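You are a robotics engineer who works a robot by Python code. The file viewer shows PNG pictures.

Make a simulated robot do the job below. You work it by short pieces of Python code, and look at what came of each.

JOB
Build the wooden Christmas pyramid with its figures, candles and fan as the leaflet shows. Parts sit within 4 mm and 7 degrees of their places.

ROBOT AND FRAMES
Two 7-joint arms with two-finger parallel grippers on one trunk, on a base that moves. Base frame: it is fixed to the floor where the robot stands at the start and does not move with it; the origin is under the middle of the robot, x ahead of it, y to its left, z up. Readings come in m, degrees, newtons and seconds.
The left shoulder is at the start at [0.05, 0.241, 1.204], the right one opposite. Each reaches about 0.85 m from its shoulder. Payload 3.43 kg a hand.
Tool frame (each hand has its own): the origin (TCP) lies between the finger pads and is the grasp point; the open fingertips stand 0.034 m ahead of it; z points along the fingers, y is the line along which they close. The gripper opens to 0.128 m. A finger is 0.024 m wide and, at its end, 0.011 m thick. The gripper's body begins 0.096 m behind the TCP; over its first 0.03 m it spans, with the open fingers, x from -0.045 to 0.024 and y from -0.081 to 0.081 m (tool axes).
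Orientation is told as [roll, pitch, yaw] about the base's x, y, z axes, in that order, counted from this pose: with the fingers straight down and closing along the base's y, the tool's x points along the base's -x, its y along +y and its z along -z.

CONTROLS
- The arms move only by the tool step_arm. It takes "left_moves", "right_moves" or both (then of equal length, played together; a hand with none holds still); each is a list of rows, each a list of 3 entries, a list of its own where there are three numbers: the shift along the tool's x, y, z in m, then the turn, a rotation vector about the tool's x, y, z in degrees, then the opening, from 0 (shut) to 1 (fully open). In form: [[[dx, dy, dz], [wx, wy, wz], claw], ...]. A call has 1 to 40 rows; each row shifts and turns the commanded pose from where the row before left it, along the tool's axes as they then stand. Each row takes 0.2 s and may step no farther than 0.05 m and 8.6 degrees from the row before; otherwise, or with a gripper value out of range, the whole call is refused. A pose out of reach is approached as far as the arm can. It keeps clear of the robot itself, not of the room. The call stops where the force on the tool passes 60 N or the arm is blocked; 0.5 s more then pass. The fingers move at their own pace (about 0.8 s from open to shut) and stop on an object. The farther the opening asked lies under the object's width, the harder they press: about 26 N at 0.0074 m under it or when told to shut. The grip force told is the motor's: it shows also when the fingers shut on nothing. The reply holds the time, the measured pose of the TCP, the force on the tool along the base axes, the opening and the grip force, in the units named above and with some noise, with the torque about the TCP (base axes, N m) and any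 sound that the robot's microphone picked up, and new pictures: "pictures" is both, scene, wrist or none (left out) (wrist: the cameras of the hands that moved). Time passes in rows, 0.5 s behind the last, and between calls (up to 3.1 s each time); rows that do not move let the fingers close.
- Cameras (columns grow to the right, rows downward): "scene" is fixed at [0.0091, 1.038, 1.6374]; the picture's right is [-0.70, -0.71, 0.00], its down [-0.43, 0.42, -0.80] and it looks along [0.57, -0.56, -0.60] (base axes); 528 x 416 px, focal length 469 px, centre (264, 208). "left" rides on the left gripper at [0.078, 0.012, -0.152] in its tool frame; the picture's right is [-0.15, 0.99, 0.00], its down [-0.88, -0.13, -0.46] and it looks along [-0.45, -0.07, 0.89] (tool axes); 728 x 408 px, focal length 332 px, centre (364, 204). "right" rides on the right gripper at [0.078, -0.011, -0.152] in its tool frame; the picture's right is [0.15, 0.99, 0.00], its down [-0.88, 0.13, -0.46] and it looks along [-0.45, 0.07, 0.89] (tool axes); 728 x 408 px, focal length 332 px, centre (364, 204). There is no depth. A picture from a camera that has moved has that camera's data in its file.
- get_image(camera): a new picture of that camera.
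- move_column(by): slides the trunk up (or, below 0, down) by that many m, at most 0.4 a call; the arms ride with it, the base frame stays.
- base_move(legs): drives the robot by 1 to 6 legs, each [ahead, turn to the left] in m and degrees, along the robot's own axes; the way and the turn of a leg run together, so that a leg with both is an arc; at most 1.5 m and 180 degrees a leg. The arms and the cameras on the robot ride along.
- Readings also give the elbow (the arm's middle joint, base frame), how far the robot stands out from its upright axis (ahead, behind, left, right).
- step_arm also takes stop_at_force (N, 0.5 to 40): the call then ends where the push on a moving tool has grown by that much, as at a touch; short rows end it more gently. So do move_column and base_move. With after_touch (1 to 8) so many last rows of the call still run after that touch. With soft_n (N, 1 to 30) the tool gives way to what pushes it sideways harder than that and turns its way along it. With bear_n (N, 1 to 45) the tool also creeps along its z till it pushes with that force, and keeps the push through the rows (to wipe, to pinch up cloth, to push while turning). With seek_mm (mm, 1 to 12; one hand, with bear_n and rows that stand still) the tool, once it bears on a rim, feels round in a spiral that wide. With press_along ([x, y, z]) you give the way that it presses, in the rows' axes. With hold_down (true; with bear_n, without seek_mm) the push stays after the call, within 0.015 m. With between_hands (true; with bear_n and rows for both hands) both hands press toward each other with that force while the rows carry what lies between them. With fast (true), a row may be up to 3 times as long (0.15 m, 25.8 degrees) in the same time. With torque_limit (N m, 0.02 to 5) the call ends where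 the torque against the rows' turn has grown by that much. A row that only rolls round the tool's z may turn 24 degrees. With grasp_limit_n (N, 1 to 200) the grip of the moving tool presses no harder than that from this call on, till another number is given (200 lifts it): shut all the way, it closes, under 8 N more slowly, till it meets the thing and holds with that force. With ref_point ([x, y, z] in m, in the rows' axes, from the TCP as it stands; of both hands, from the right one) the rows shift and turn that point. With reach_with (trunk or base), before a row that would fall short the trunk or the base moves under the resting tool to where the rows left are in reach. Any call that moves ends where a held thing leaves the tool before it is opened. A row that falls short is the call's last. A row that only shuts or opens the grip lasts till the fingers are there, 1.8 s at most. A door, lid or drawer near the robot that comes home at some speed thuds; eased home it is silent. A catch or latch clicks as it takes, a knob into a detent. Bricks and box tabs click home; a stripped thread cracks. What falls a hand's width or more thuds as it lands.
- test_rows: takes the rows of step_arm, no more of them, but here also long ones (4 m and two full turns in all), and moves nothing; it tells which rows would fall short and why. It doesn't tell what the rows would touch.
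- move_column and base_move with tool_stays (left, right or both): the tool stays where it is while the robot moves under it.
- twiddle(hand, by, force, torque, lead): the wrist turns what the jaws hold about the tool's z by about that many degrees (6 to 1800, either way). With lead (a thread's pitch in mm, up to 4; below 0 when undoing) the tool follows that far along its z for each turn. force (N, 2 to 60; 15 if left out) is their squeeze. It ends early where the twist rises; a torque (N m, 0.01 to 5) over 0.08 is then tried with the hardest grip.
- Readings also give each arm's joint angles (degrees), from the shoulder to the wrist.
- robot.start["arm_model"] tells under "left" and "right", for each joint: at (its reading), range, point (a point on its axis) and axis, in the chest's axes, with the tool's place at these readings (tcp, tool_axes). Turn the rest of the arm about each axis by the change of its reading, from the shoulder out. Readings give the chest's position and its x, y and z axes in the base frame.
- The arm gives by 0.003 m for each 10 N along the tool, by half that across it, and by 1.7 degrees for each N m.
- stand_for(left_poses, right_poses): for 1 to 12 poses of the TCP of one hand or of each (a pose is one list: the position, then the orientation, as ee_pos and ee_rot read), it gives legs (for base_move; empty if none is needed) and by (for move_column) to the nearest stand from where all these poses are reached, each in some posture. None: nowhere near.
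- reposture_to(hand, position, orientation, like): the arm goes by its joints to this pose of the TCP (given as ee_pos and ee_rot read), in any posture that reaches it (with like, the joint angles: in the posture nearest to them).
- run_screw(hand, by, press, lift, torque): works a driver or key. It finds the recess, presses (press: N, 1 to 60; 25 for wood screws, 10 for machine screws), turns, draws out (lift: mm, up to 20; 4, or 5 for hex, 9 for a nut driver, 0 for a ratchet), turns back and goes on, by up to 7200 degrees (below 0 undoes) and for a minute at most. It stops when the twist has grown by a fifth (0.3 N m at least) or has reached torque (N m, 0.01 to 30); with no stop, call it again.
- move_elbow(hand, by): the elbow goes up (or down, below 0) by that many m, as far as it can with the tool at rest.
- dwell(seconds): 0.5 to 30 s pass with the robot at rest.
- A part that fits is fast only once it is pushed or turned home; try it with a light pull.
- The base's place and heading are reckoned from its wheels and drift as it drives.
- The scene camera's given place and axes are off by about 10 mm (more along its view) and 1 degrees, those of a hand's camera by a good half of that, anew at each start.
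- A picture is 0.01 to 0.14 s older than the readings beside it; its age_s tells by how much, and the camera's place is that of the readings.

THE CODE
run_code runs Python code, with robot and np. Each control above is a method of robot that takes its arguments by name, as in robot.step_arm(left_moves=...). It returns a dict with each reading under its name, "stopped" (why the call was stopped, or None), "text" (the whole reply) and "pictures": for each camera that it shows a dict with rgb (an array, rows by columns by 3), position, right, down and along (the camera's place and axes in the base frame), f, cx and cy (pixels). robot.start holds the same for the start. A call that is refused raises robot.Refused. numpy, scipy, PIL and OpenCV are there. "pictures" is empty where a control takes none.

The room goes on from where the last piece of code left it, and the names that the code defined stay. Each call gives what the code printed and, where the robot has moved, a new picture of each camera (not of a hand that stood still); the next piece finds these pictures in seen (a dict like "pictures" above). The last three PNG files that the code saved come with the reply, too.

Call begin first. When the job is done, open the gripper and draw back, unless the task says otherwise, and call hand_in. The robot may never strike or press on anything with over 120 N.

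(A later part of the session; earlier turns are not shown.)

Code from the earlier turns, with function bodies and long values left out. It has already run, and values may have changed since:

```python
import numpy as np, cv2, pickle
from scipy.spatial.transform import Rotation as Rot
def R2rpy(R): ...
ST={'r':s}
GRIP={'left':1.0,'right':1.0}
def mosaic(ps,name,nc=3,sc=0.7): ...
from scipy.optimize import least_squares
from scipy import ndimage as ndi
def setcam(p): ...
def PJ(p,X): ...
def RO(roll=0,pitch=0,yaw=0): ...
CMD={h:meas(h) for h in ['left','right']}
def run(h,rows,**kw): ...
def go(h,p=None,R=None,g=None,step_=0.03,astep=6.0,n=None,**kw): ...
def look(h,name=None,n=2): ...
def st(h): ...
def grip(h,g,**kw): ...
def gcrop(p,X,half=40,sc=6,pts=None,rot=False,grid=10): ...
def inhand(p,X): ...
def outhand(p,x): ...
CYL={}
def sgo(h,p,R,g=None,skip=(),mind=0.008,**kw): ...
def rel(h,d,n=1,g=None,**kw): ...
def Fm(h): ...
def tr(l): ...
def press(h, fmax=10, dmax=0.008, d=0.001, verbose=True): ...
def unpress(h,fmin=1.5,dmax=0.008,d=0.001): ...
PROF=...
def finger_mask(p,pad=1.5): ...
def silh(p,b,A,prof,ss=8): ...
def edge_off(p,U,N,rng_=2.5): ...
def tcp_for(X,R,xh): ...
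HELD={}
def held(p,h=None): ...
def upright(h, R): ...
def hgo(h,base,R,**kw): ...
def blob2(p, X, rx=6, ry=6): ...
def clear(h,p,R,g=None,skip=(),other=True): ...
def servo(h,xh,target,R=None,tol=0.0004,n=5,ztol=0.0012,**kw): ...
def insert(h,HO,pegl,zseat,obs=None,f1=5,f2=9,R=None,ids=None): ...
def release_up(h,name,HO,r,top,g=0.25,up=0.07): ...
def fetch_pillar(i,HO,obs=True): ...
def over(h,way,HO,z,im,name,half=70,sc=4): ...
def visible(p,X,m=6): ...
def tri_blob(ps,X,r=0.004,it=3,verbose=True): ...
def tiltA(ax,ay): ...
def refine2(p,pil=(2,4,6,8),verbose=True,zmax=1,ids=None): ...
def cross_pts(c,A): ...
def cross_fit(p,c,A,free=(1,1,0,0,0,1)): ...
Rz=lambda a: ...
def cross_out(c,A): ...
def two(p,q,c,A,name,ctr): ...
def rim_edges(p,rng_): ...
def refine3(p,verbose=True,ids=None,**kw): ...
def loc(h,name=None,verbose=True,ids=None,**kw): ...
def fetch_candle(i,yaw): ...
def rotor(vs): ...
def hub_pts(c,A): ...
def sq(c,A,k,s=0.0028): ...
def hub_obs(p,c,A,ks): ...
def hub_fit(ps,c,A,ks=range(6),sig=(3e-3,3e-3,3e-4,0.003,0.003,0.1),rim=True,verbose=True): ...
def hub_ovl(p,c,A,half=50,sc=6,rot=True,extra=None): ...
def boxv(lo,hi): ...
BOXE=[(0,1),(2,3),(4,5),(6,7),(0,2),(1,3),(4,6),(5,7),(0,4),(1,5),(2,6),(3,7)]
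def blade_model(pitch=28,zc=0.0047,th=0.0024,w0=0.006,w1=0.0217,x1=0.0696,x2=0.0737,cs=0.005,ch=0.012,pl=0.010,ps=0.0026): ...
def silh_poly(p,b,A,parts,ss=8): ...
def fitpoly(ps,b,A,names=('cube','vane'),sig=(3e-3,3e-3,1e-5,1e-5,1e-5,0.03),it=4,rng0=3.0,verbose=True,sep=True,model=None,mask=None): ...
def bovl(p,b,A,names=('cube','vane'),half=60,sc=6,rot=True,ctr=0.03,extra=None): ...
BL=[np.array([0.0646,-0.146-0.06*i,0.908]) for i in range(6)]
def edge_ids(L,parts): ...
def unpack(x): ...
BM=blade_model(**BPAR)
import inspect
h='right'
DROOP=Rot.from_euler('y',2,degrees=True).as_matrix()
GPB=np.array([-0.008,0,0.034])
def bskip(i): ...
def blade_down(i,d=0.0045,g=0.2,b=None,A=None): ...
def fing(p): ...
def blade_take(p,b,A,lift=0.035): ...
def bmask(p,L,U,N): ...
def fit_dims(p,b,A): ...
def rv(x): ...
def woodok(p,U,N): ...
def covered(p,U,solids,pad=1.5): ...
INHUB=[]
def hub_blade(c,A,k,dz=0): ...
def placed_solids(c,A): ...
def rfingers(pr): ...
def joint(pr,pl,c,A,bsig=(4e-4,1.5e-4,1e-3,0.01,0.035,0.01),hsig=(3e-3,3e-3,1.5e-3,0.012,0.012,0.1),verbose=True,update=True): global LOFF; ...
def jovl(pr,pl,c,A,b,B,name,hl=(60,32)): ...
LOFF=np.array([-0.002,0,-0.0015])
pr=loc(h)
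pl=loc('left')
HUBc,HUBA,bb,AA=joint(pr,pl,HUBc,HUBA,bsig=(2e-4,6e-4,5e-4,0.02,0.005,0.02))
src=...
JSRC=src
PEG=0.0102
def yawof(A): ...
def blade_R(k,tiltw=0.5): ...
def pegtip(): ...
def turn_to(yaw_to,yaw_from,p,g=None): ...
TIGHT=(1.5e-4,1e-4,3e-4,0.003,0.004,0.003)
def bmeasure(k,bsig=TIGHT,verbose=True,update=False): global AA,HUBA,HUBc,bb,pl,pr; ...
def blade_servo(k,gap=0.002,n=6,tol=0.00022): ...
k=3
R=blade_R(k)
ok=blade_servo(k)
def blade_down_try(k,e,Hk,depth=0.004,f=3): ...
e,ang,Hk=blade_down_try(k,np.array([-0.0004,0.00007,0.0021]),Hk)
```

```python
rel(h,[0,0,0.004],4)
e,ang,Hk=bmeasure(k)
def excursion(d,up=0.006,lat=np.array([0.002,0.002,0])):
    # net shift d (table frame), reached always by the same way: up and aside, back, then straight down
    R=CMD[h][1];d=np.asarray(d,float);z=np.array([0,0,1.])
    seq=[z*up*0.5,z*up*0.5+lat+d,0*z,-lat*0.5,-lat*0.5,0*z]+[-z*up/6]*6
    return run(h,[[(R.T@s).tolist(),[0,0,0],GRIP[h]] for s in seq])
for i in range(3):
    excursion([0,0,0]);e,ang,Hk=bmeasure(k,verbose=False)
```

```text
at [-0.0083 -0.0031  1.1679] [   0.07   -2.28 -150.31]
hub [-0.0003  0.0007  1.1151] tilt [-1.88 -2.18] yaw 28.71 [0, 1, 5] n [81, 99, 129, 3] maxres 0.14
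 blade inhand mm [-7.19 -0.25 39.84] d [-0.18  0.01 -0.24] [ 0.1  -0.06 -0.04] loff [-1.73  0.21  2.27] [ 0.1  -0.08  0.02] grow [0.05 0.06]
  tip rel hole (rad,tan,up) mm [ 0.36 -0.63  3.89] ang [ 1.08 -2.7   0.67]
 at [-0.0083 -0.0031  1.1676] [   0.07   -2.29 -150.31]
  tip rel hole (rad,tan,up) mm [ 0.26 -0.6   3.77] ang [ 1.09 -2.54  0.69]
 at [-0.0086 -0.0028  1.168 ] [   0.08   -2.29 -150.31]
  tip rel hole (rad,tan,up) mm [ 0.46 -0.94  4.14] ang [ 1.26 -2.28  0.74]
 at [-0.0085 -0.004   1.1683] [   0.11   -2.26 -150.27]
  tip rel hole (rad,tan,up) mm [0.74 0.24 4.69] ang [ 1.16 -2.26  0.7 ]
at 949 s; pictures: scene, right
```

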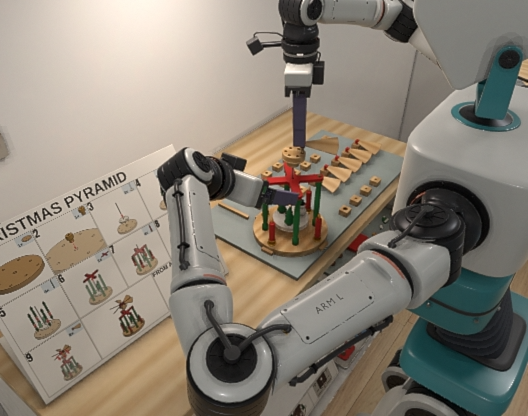

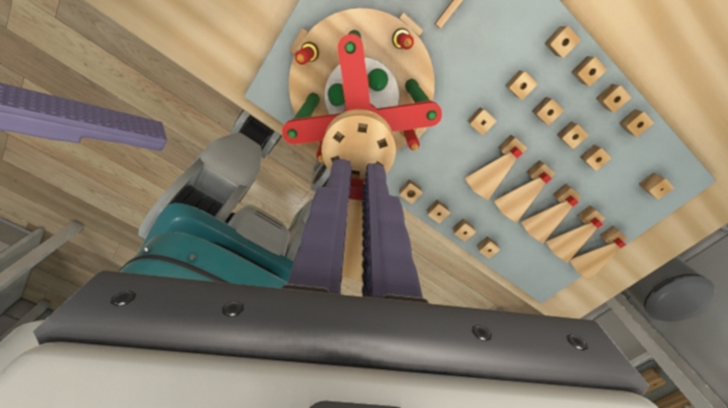

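```python
print([k_ for k_ in ST['r'].keys()])
def hover(k,n=14,tol=0.0003,e=None,Hk=None,gap=0.0009):
    down=False
    for i in range(n):
        if e is None or i>0: e,ang,Hk=bmeasure(k,verbose=False)
        lat=max(abs(e[0]),abs(e[1]))
        if down and lat<tol and e[2]<0.0019: return True,e,Hk
        if i==n-1: break
        d=-e*np.where(np.abs(e)<0.0015,0.5,0.9)
        if lat<0.00015: d[:2]=0
        if e[2]>0.0019: d[2]=gap-e[2];down=True
        else: d[2]=0.003-e[2];down=False
        rel(h,Hk@d,2)
    return False,e,Hk
def bite(k,e,Hk,depth=0.0025,f=3):
    dz=e[2]+depth;n=int(np.ceil(dz/0.001))
    r=rel(h,[0,0,-dz],n,stop_at_force=f);F=Fm(h);print('F',F.round(1))
    e,ang,Hk=bmeasure(k,verbose=False)
    return e[2]<-0.0008,e,Hk
ok,e,Hk=hover(k,e=e,Hk=Hk)
if ok: ok,e,Hk=bite(k,e,Hk)
print(ok)
jovl(pr,pl,HUBc,HUBA,bb,AA,'b',hl=(60,40))
```

```text
['stopped', 'text', 't', 'left_ee_pos', 'left_ee_rot', 'left_wrist_force', 'left_mean force', 'left_wrist_torque', 'left_opening', 'left_finger_force', 'left_joint angles', 'left_elbow', 'right_ee_pos', 'right_ee_rot', 'right_wrist_force', 'right_mean force', 'right_wrist_torque', 'right_opening', 'right_finger_force', 'right_joint angles', 'right_elbow', "left joints allow a turn about the tool's z of", 'trunk travel left (down, up)', 'robot x, y, heading', 'stands out', 'chest position', 'chest axes', 'pictures']
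 at [-0.0087 -0.0033  1.1647] [   0.12   -2.27 -150.3 ]
  tip rel hole (rad,tan,up) mm [ 0.79 -0.25  0.95] ang [ 1.09 -2.35  0.81]
 at [-0.0079 -0.0028  1.1657] [   0.12   -2.26 -150.27]
  tip rel hole (rad,tan,up) mm [-0.24 -0.46  1.96] ang [ 0.91 -2.3   0.69]
 at [-0.0077 -0.0027  1.1646] [   0.12   -2.31 -150.31]
  tip rel hole (rad,tan,up) mm [-0.17 -0.34  0.83] ang [ 0.9  -1.94  0.84]
 at [-0.0077 -0.003   1.1674] [   0.1    -2.26 -150.32]
  tip rel hole (rad,tan,up) mm [-0.29 -0.21  3.36] ang [ 1.2  -2.54  0.73]
 at [-0.0077 -0.0031  1.1641] [   0.07   -2.25 -150.28]
  tip rel hole (rad,tan,up) mm [-0.12 -0.16  0.17] ang [ 1.07 -2.16  0.88]
F [-0.3  0.1 -0.1]
 at [-0.0082 -0.0035  1.1617] [   0.15   -2.27 -150.32]
  tip rel hole (rad,tan,up) mm [ 0.08 -0.12 -2.02] ang [ 1.14 -2.66  0.74]
True
at 960 s; pictures: scene, right, b.png
```

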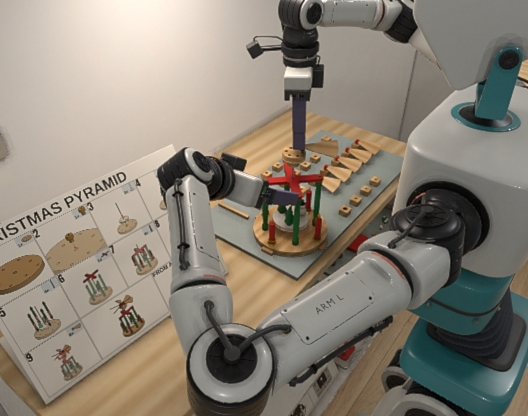

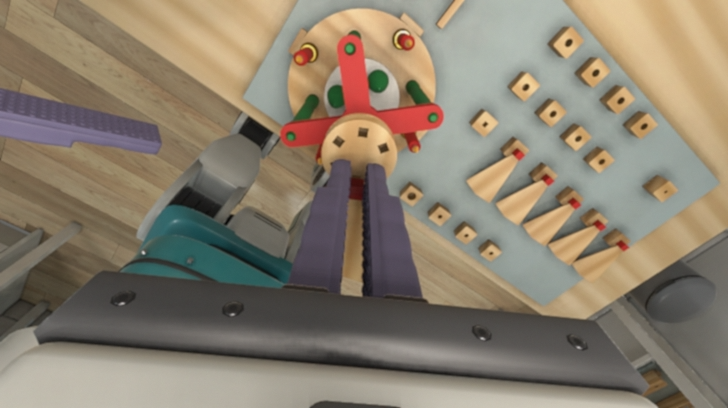

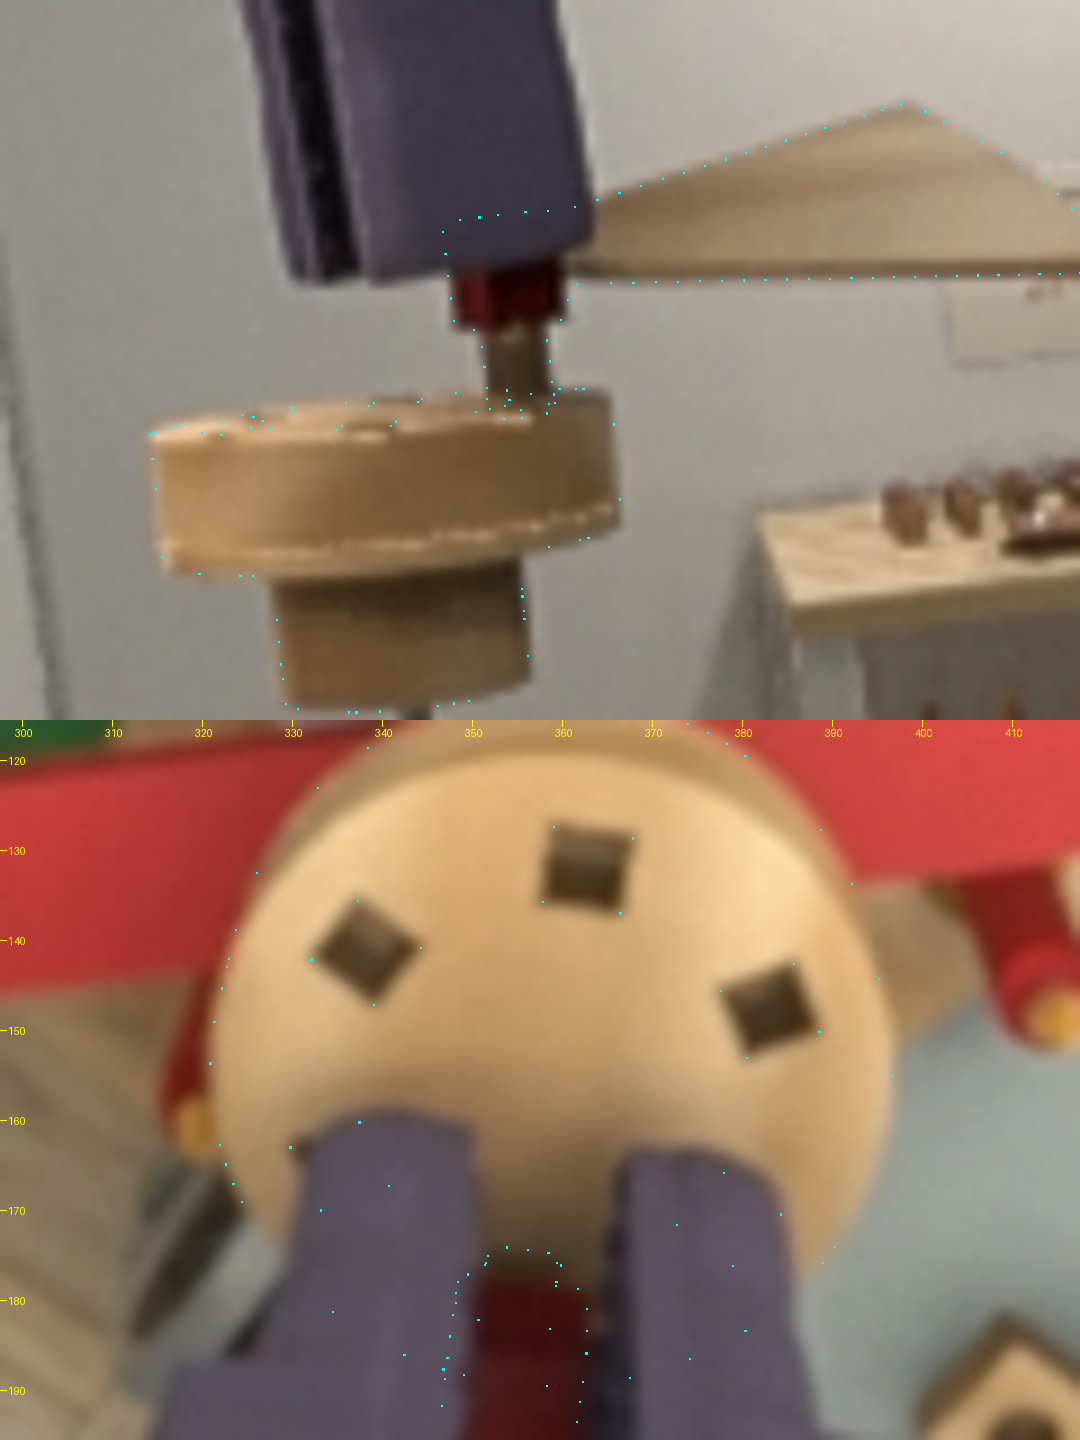

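```python
r=rel(h,[0,0,-(PEG+e[2])-0.0008],9,stop_at_force=4);print(Fm(h).round(1))
e,ang,Hk=bmeasure(k)
jovl(pr,pl,HUBc,HUBA,bb,AA,'c',hl=(60,40))
```

```text
[ 1.3 -0.8  2.1]
 at [-0.0089 -0.0035  1.154 ] [   0.14   -2.23 -150.32]
hub [-0.002   0.0004  1.1147] tilt [-2.54 -2.25] yaw 29.43 [0, 1, 5] n [68, 88, 89, 7] maxres 0.25
 blade inhand mm [-7.29 -0.27 39.84] d [-0.07 -0.   -0.24] [ 0.07 -0.03 -0.04] loff [-2.04  0.51  2.  ] [0.1  0.02 0.06] grow [0.1  0.08]
  tip rel hole (rad,tan,up) mm [ 0.28 -0.04 -9.42] ang [ 0.84 -3.24 -0.06]
at 964 s; pictures: scene, right, c.png
```

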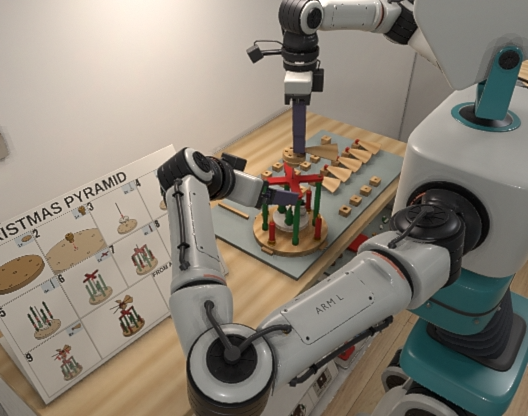

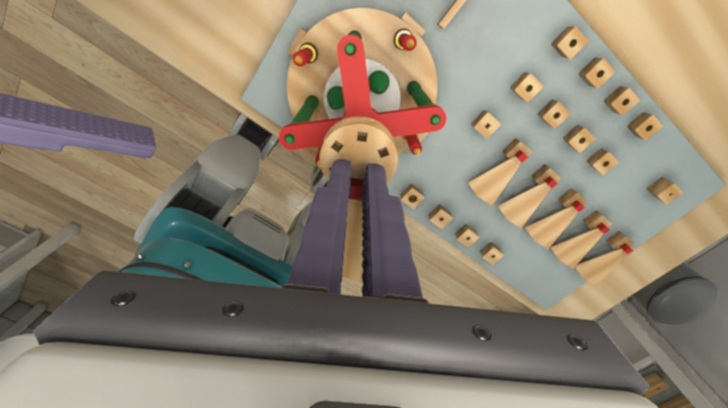

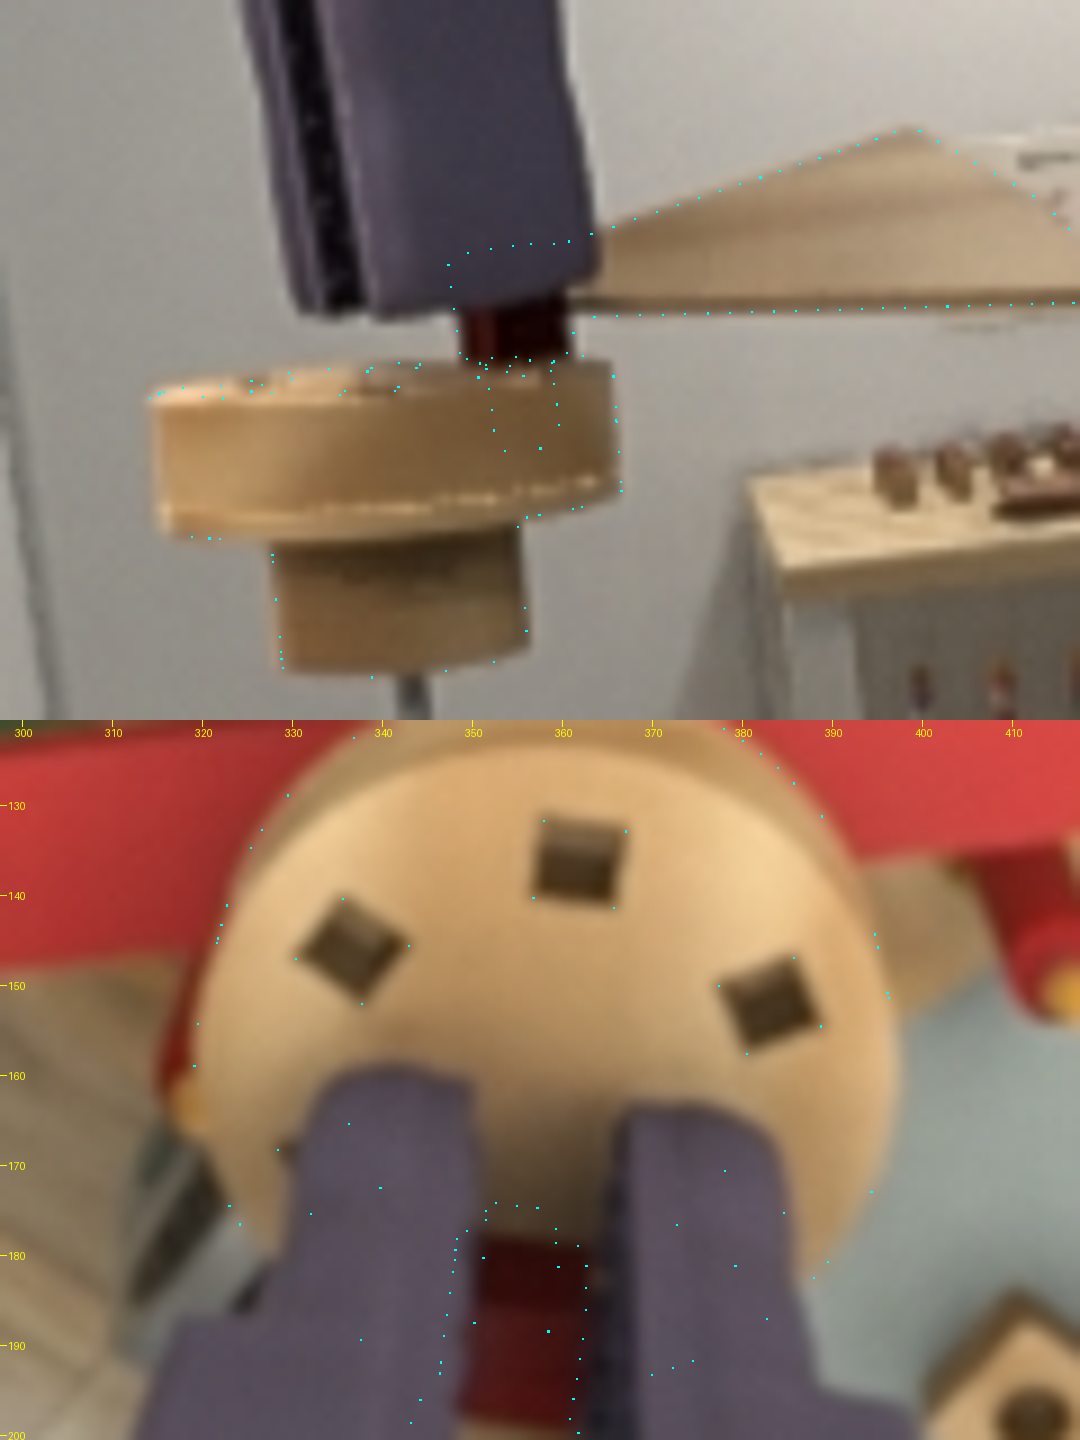

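```python
press(h,4.5,0.003);e,ang,Hk=bmeasure(k,verbose=False)
unpress(h);grip(h,0.125);rel(h,[0,0,0.012],4);grip(h,0.3);rel(h,[0,0,0.02],3)
INHUB=[3]
CYL['fan']=(0,0,0.095,1.098,1.136)
pr=loc(h,verbose=False);pl=look('left')
def lcorr(pl):
    pl['tJ'],pl['RJ']=pl['tT'].copy(),pl['RT'].copy();pl['tT']=pl['tT']+LOFF*[1,0,1];setcam(pl);return pl
lcorr(pl)
HUBc,HUBA=hub_fit([pr,pl],HUBc,HUBA,ks=[0,1,2,4,5],sig=(3e-3,3e-3,5e-4,0.02,0.02,0.1))
b_,A_=hub_blade(HUBc,HUBA,3);b_,A_=fitpoly([pl],b_,A_,sig=(1e-3,3e-4,2e-3,0.01,0.05,0.01),mask=lambda p,L,U,N:L[:,2]>0.001)
print((b_-hub_pts(HUBc,HUBA)[3])*1e3)
mosaic([bovl(pl,b_,A_,half=(70,35),sc=8,rot=True,ctr=0.02),gcrop(pr,HUBc,(70,60),8)[:560],gcrop(pr,HUBc,(70,60),8)[400:]],'a',nc=1,sc=1)
```

```text
1 [ 0.7 -0.2  4.2] [-0.0078 -0.003   1.1529]
   2 [-0.4 -0.   4.4] [-0.0078 -0.0031  1.1529]
   3 [-0.5 -0.   5.8] [-0.0082 -0.0029  1.1526]
 at [-0.01   -0.0033  1.1534] [   0.15   -2.09 -150.33]
  tip rel hole (rad,tan,up) mm [ 0.34  0.22 -9.32] ang [ 2.1  -3.85  0.25]
  unpressed [ 0.5 -0.5  0.2]
 at [-0.0089 -0.0047  1.1866] [  -0.41   -2.33 -150.3 ]
hub [-0.0031 -0.0009  1.1145] tilt [-2.   -2.23] yaw 29.2 [('r', 0), ('r', 1), ('r', 2), ('r', 4), ('r', 5)] [93, 108] 0.26
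blade [-0.0189 -0.0097  1.1147] rpy [  -1.03    4.84 -151.02] n [89] med 0.11 grow [-0.2]
[-0.9376 -0.5097  0.9953]
at 977 s; pictures: scene, right, a.png
```

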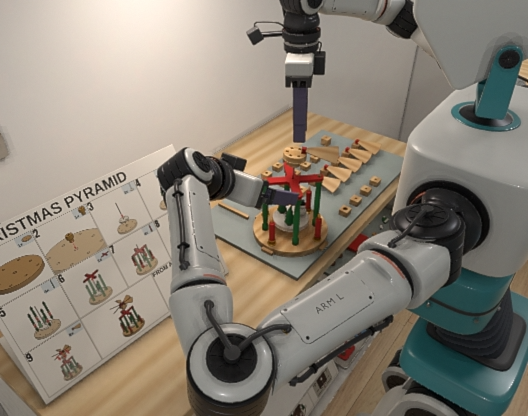

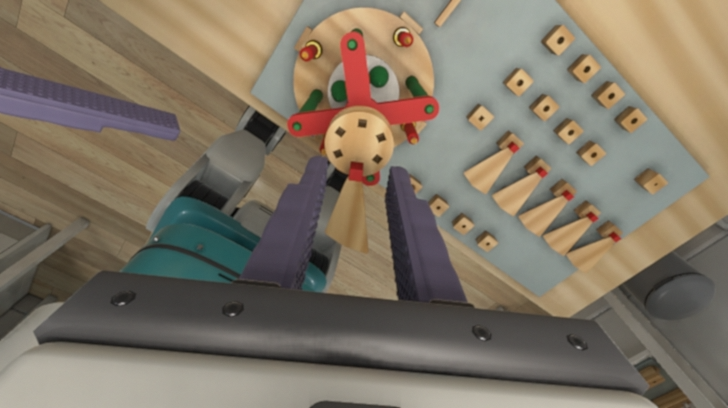

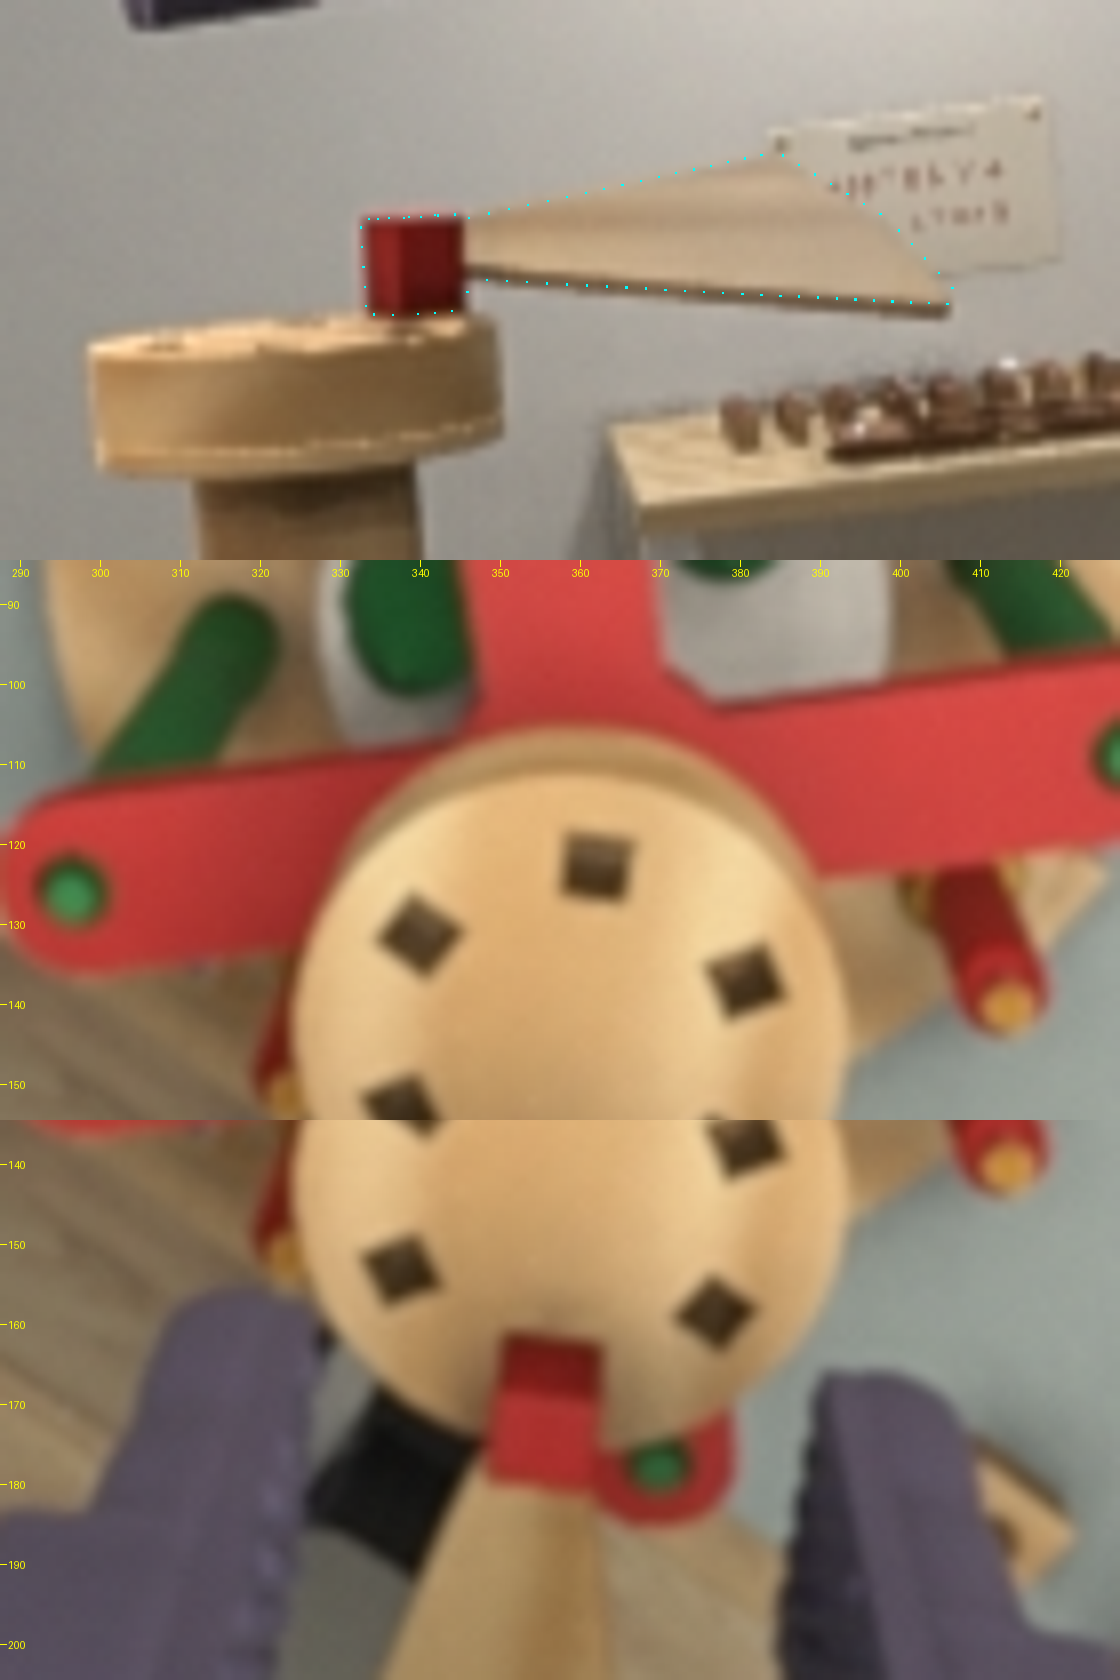

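```python
def blade_down(i,d=0.004,g=0.2):
    b=BL[i]+[-0.0005,0,0];A=Rz(180)@DROOP
    R=RO(0,2.2,180);tgt=lambda b:b+[0,0,0.012-d]
    a=tcp_for(tgt(b),R,GPB)
    sgo(h,[a[0],a[1],1.2],R,g=g)
    sgo(h,a+[0,0,0.05],R,skip=bskip(i))
    p=loc(h,verbose=True);b,A=fitpoly([p],b,A)
    sgo(h,tcp_for(tgt(b),R,GPB)+[0,0,0.010],R,g=g,skip=bskip(i),mind=0.003,step_=0.01)
    p=loc(h,verbose=True);b,A=fitpoly([p],b,A)
    R=RO(0,2.2,yawof(A))
    go(h,tcp_for(tgt(b),R,GPB)+[0,0,0.0025],R,step_=0.004)
    for k_ in range(5):
        p=loc(h,verbose=True);b,A=fitpoly([p],b,A)
        e=tgt(b)-outhand(p,GPB);eh=e@p['RT'];print('  err in hand',(eh*1e3).round(2))
        if abs(eh[1])<0.0005 and -0.0005<eh[0]<0.0008 and abs(eh[2])<0.0006: break
        if k_<4:
            dd=e*np.where(np.abs(e)<0.0015,0.6,0.9)
            rel(h,dd)
    return p,b,A
sgo(h,CMD[h][0]*[1,1,0]+[0,0,1.2],RO(0,0,200))
p,b,A=blade_down(1,d=0.0042);st(h)
mosaic([bovl(p,b,A,half=60,sc=7,rot=False,ctr=0.01,extra=fing(p))],'b',nc=1,sc=1)
```

```text
refine3 n 0 61 dt [ 0.11 -2.01 -0.81] dR [-0.01 -0.01  0.  ] res - 0.07
 at [ 0.0712 -0.2059  1.0007] [   0.3     2.23 -179.94]
blade [ 0.0642 -0.2064  0.908 ] rpy [ -0.02   2.   179.49] n [167] med 0.09 grow [0.02]
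refine3 n 0 33 dt [ 0.62 -1.06 -0.76] dR [-0.02 -0.   -0.01] res - 0.05
 at [ 0.071  -0.2076  0.9603] [   0.31    2.26 -179.95]
blade [ 0.0641 -0.2065  0.908 ] rpy [ -0.01   2.   179.83] n [152] med 0.1 grow [0.16]
refine3 n 0 32 dt [-0.14 -2.09 -0.41] dR [-0.01 -0.    0.01] res - 0.05
 at [ 0.0722 -0.2067  0.9519] [ -0.07   1.98 179.52]
blade [ 0.064  -0.2064  0.908 ] rpy [ -0.     2.   179.99] n [142] med 0.06 grow [0.18]
  err in hand [-1.39 -0.19  1.82]
refine3 n 0 32 dt [ 0.26 -1.33 -0.6 ] dR [-0.01 -0.   -0.  ] res - 0.04
 at [ 0.0715 -0.2056  0.9492] [ -0.1    1.98 179.52]
blade [ 0.0643 -0.2059  0.908 ] rpy [   0.      2.   -179.99] n [145] med 0.06 grow [0.1]
  err in hand [-0.37  0.47 -0.85]
refine3 n 0 32 dt [-1.06 -0.96 -0.13] dR [-0.   -0.    0.03] res - 0.06
 at [ 0.0709 -0.2063  0.9498] [ -0.04   1.96 179.54]
blade [ 0.0641 -0.2062  0.908 ] rpy [ -0.     2.   179.97] n [141] med 0.05 grow [0.19]
  err in hand [-0.01 -0.03 -0.24]
right T [ 0.0727 -0.2061  0.9495] rpy [  0.    1.9 179.4] F [-0.3  0.1 -0.6] M [ 0.    0.   -0.02] open 0.0259 gf 0.0
at 988 s; pictures: scene, right, b.png
```

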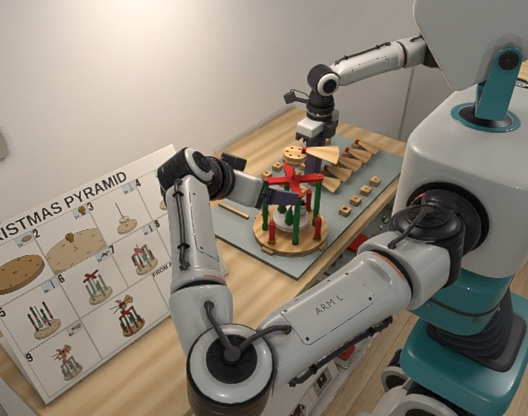

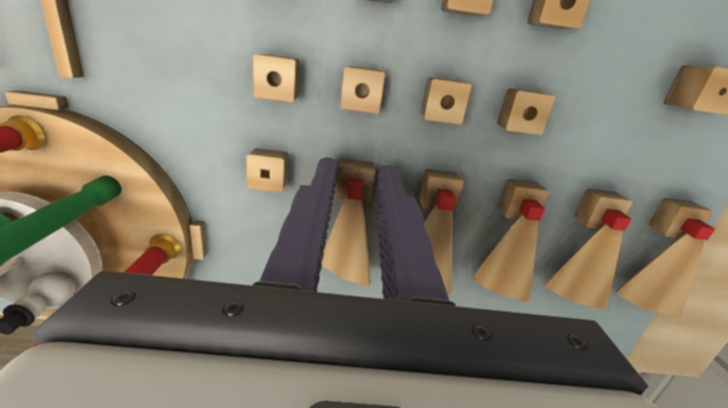

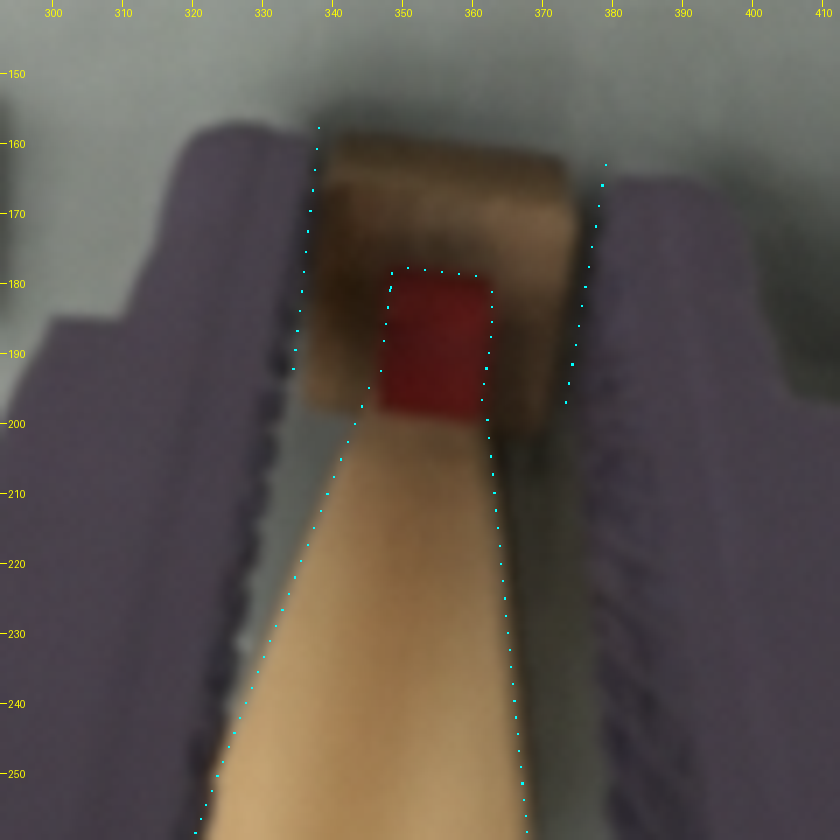

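```python
BIAS=np.array([0.00085,-0.00025,-0.002])
def fetch(i,p,b,A):
    p1,p2=blade_take(p,b,A)
    o=ST['r']['right_opening'];assert 0.007<o<0.0105,o
    HELD[h]['b'][1]=0;HELD[h]['b']=HELD[h]['b']+BIAS
    for k_ in bskip(i): CYL.pop(k_,None)
    CYL['blk%d'%i]=(0.0646,BL[i][1],0.016,0.89,0.908)
    print('inhand',HELD[h]['b'])
    sgo(h,CMD[h][0]*[1,1,0]+[0,0,1.205],RO(0,0,180))
    return p2
def present(k,alpha):
    global HUBc,HUBA,bb,AA,pr,pl
    a=np.radians(alpha);xy=HUBc[:2]+0.009*np.array([np.cos(a),np.sin(a)])
    sgo(h,[0.01,-0.03,1.205],RO(0,0,180))
    turn_to(alpha,180,[xy[0],xy[1],1.205])
    sgo(h,[xy[0],xy[1],1.192],CMD[h][1])
    pr=loc(h,verbose=False);pl=look('left')
    HUBc,HUBA,bb,AA=joint(pr,pl,HUBc,HUBA,bsig=(3e-4,1.5e-4,7e-4,0.006,0.035,0.006),hsig=(3e-3,3e-3,1.5e-3,0.03,0.03,0.1))
p2=fetch(1,p,b,A)
k=0;present(k,29)
jovl(pr,pl,HUBc,HUBA,bb,AA,'c',hl=(70,45))
```

```text
right T [ 0.0729 -0.2062  0.9495] rpy [ -0.1   2.1 179.5] F [0.6 0.1 0.1] M [ 0.02 -0.02 -0.01] open 0.0092 gf 26.2
force [ 1.5  0.7 -1.3]
force [-0.3 -0.1  0.5]
right T [ 0.0694 -0.2044  0.9855] rpy [ -0.2   2.1 179.5] F [ 0.7 -0.5 -0.8] M [ 0.01 -0.    0.  ] open 0.0091 gf 25.8
 at [ 0.0698 -0.206   0.985 ] [ -0.15   2.07 179.55]
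inhand [-0.0074 -0.0003  0.0396]
 at [0.0051 0.002  1.1941] [ 0.03 -0.01 29.48]
hub [-0.0027 -0.0004  1.1149] tilt [-2.64 -1.45] yaw 29.78 [0, 2, 4] n [60, 103, 112, 7] maxres 0.52
 blade inhand mm [-7.63 -0.23 39.6 ] d [ 0.21  0.02 -0.05] [-0.06 -0.57  0.02] loff [-1.06  0.96  2.78] [ 0.09 -0.05 -0.02] grow [ 0.03 -0.03]
at 1005 s; pictures: scene, right, c.png
```

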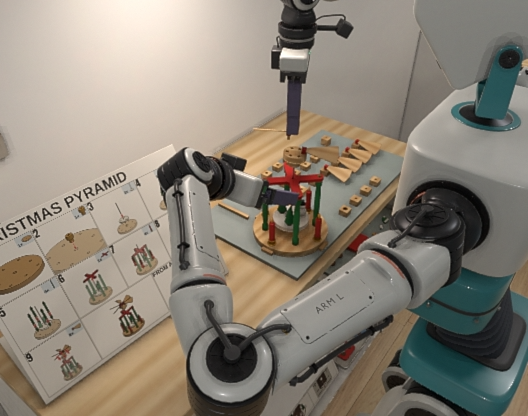

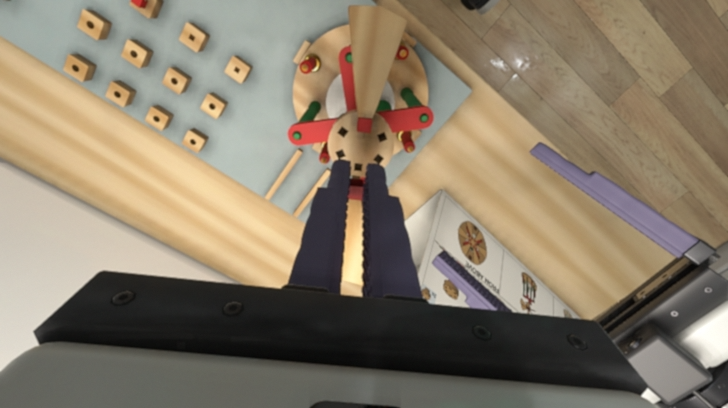

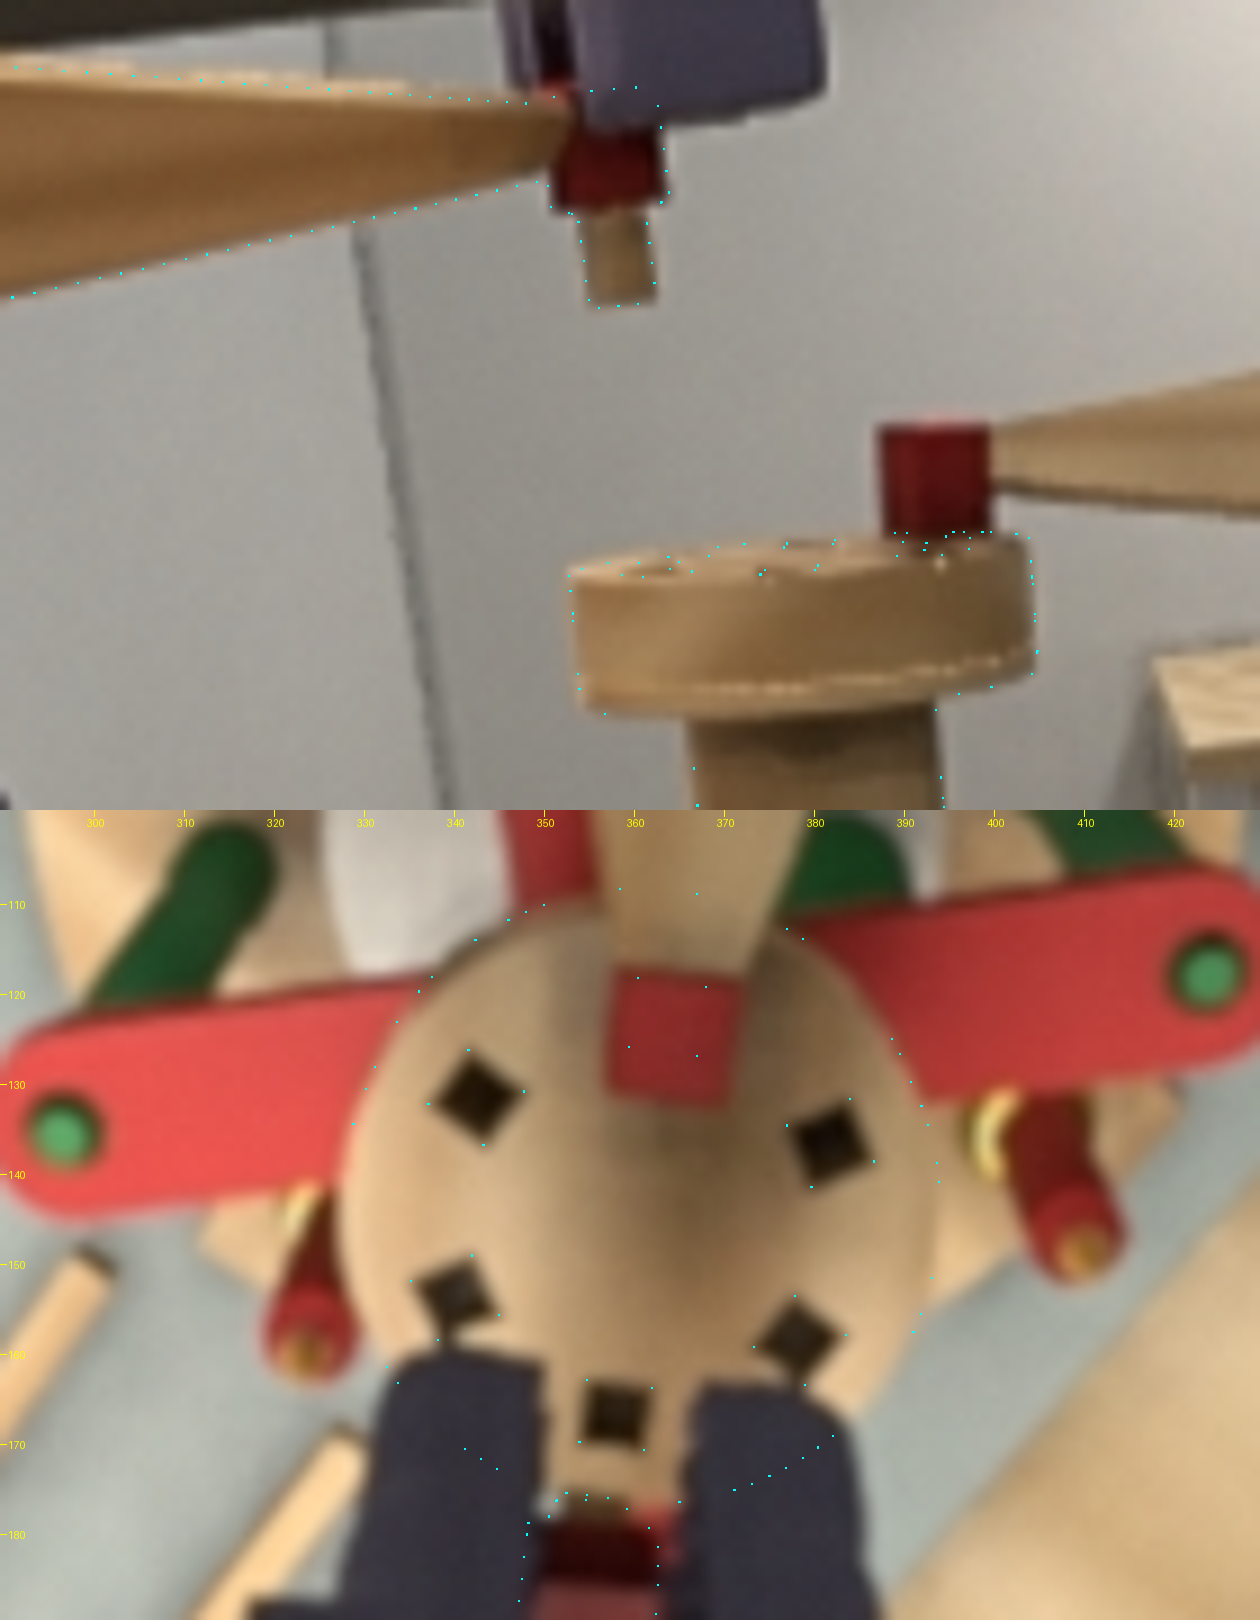

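```python
def approach_hole(k,tiltw=0.3):
    R=blade_R(k,tiltw)
    go(h,tcp_for(hub_pts(HUBc,HUBA)[k]+[0,0,0.006],R,pegtip()),R,step_=0.005)
    return bmeasure(k)
e,ang,Hk=approach_hole(k)
ok,e,Hk=hover(k,e=e,Hk=Hk)
if ok: ok,e,Hk=bite(k,e,Hk)
print(ok)
jovl(pr,pl,HUBc,HUBA,bb,AA,'a',hl=(60,40))
```

```text
at [0.0055 0.0043 1.171 ] [ 0.08 -0.51 28.94]
hub [-0.0025 -0.0007  1.1147] tilt [-2.67 -2.17] yaw 29.77 [2, 4] n [59, 109, 171, 6] maxres 0.88
 blade inhand mm [-7.65 -0.23 39.77] d [ 0.02 -0.   -0.17] [-0.3   0.18 -0.01] loff [-1.01  0.25  5.33] [ 1.17 -0.02  0.02] grow [ 0.01 -0.15]
  tip rel hole (rad,tan,up) mm [0.81 0.02 5.35] ang [-0.84  2.53 -0.4 ]
 at [0.0052 0.0046 1.1663] [ 0.1  -0.52 28.99]
  tip rel hole (rad,tan,up) mm [0.6  0.52 0.76] ang [-0.88  2.68 -0.32]
 at [0.0044 0.0042 1.1687] [ 0.06 -0.5  29.  ]
  tip rel hole (rad,tan,up) mm [-0.31  0.32  3.41] ang [-0.62  2.03 -0.55]
 at [0.0053 0.0049 1.1661] [ 0.06 -0.49 28.99]
  tip rel hole (rad,tan,up) mm [0.43 0.54 1.97] ang [-0.16  1.85 -0.17]
 at [0.0061 0.0041 1.1654] [ 0.08 -0.46 29.03]
  tip rel hole (rad,tan,up) mm [ 0.44 -0.59  1.12] ang [ 0.03  1.82 -0.22]
 at [0.0045 0.0042 1.1672] [ 0.09 -0.49 28.98]
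  tip rel hole (rad,tan,up) mm [-0.53  0.21  4.59] ang [-0.56  1.92 -0.15]
 at [0.005  0.0034 1.164 ] [ 0.1  -0.48 29.02]
  tip rel hole (rad,tan,up) mm [-0.2  -0.4  -0.01] ang [-0.06  1.89 -0.26]
 at [0.0047 0.0039 1.1671] [ 0.11 -0.52 29.04]
  tip rel hole (rad,tan,up) mm [-0.44 -0.12  5.08] ang [-0.47  2.62 -0.02]
 at [0.0053 0.0043 1.1621] [ 0.11 -0.52 28.99]
  tip rel hole (rad,tan,up) mm [-0.06 -0.26  0.03] ang [-0.79  2.53 -0.2 ]
F [ 0.5 -0.3  0.1]
 at [0.0055 0.0044 1.1603] [ 0.09 -0.47 28.97]
  tip rel hole (rad,tan,up) mm [-0.07 -0.33 -1.54] ang [-0.05  2.24 -0.34]
True
at 1023 s; pictures: scene, right, a.png
```

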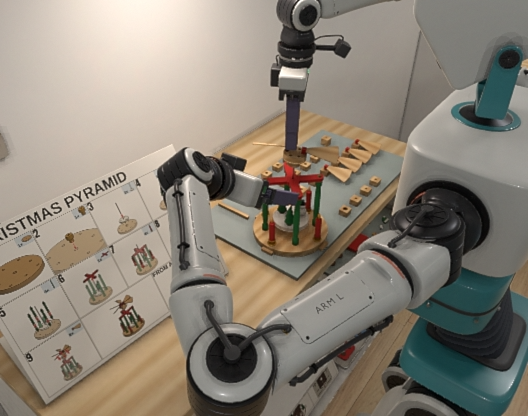

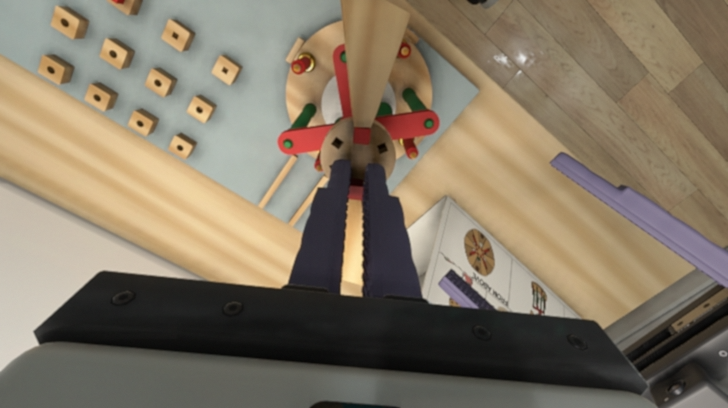

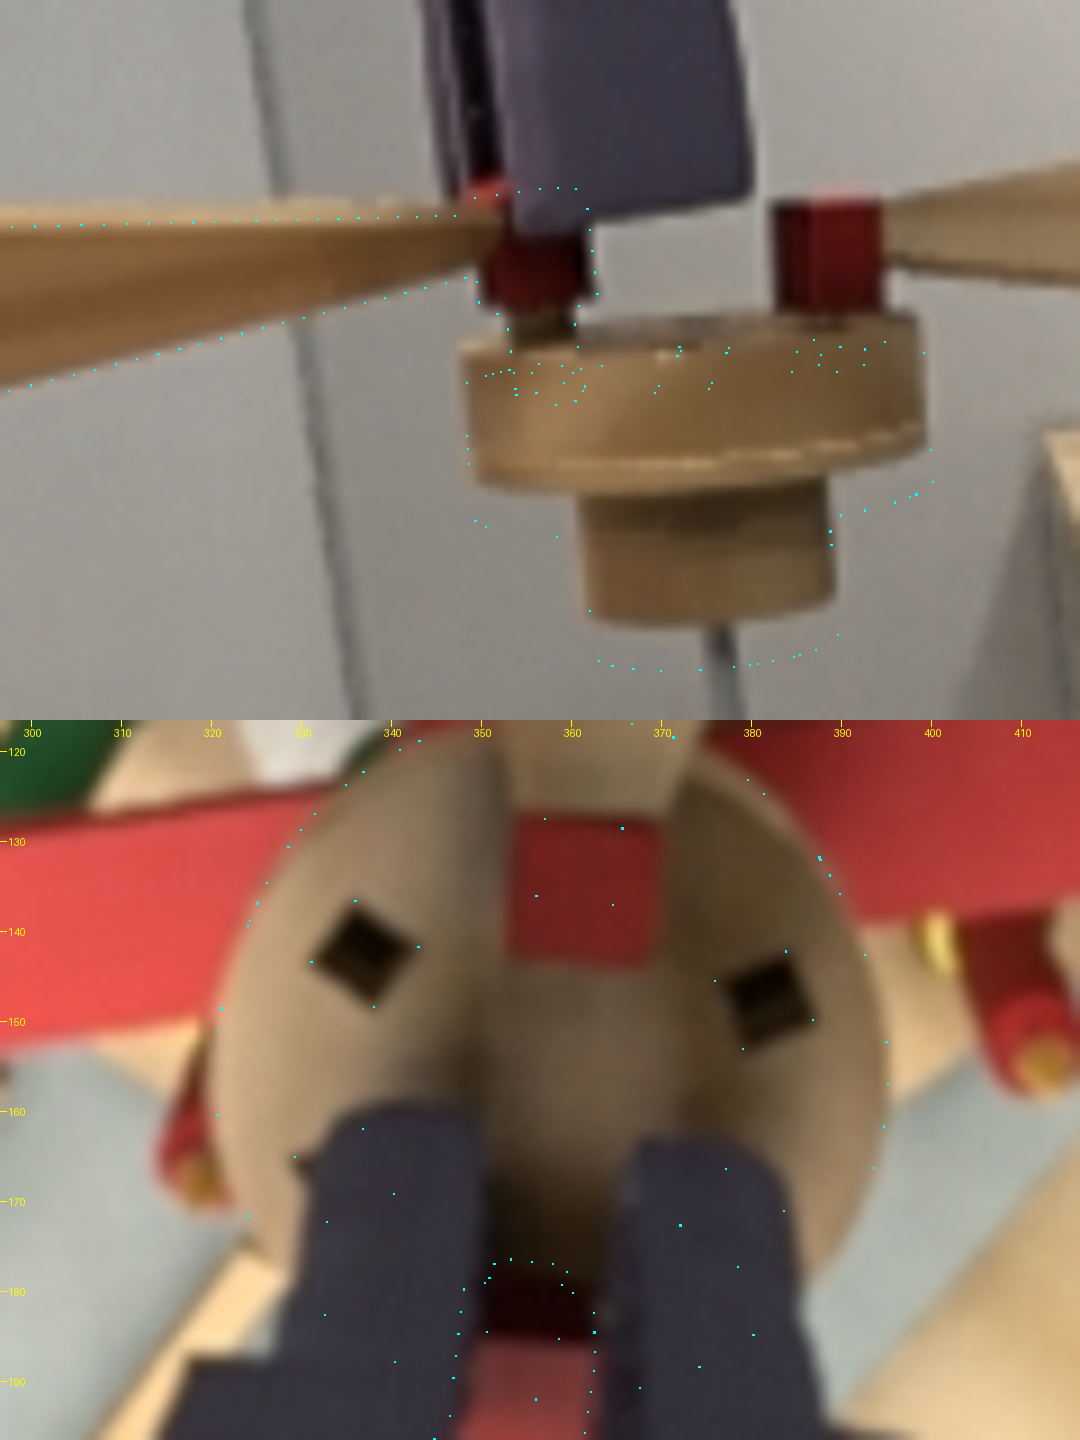

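```python
src=JSRC.replace("c0=np.array(c,float);A0=A.copy()","c0=np.array(c,float);c0[2]=1.1147;A0=A.copy()")
src=src.replace("[2.5e-3,7e-4,2.5e-3],[0.004]*3","[1.5e-3,5e-4,1.2e-3],[0.0012]*3")
src=src.replace("pl['tT']=pl['tJ']+x[12:15]","pl['tT']=pl['tJ']+LOFF+x[12:15]").replace("    x[12:15]=LOFF*[1,0,1]\n","").replace(";LOFF=x[12:15].copy()","").replace("hsig=(3e-3,3e-3,1.5e-3,","hsig=(3e-3,3e-3,7e-4,")
exec(src);JSRC=src;LOFF=np.array([-0.0017,0.0004,0.0022])
e,ang,Hk=bmeasure(k)
jovl(pr,pl,HUBc,HUBA,bb,AA,'b',hl=(60,40))
```

```text
at [0.0054 0.0045 1.1603] [ 0.09 -0.47 28.97]
hub [-0.0025 -0.0004  1.1149] tilt [-2.91 -0.92] yaw 29.9 [2, 4] n [62, 95, 147, 1] maxres 0.92
 blade inhand mm [-7.7  -0.24 40.05] d [ 0.07 -0.01 -0.44] [-1.14  0.63 -0.02] loff [ 0.71 -0.11  0.37] [ 0.03 -0.01  0.01] grow [-0.13 -0.17]
  tip rel hole (rad,tan,up) mm [ 0.12 -0.21 -5.71] ang [-0.46  2.61 -0.47]
at 1024 s; pictures: scene, b.png
```

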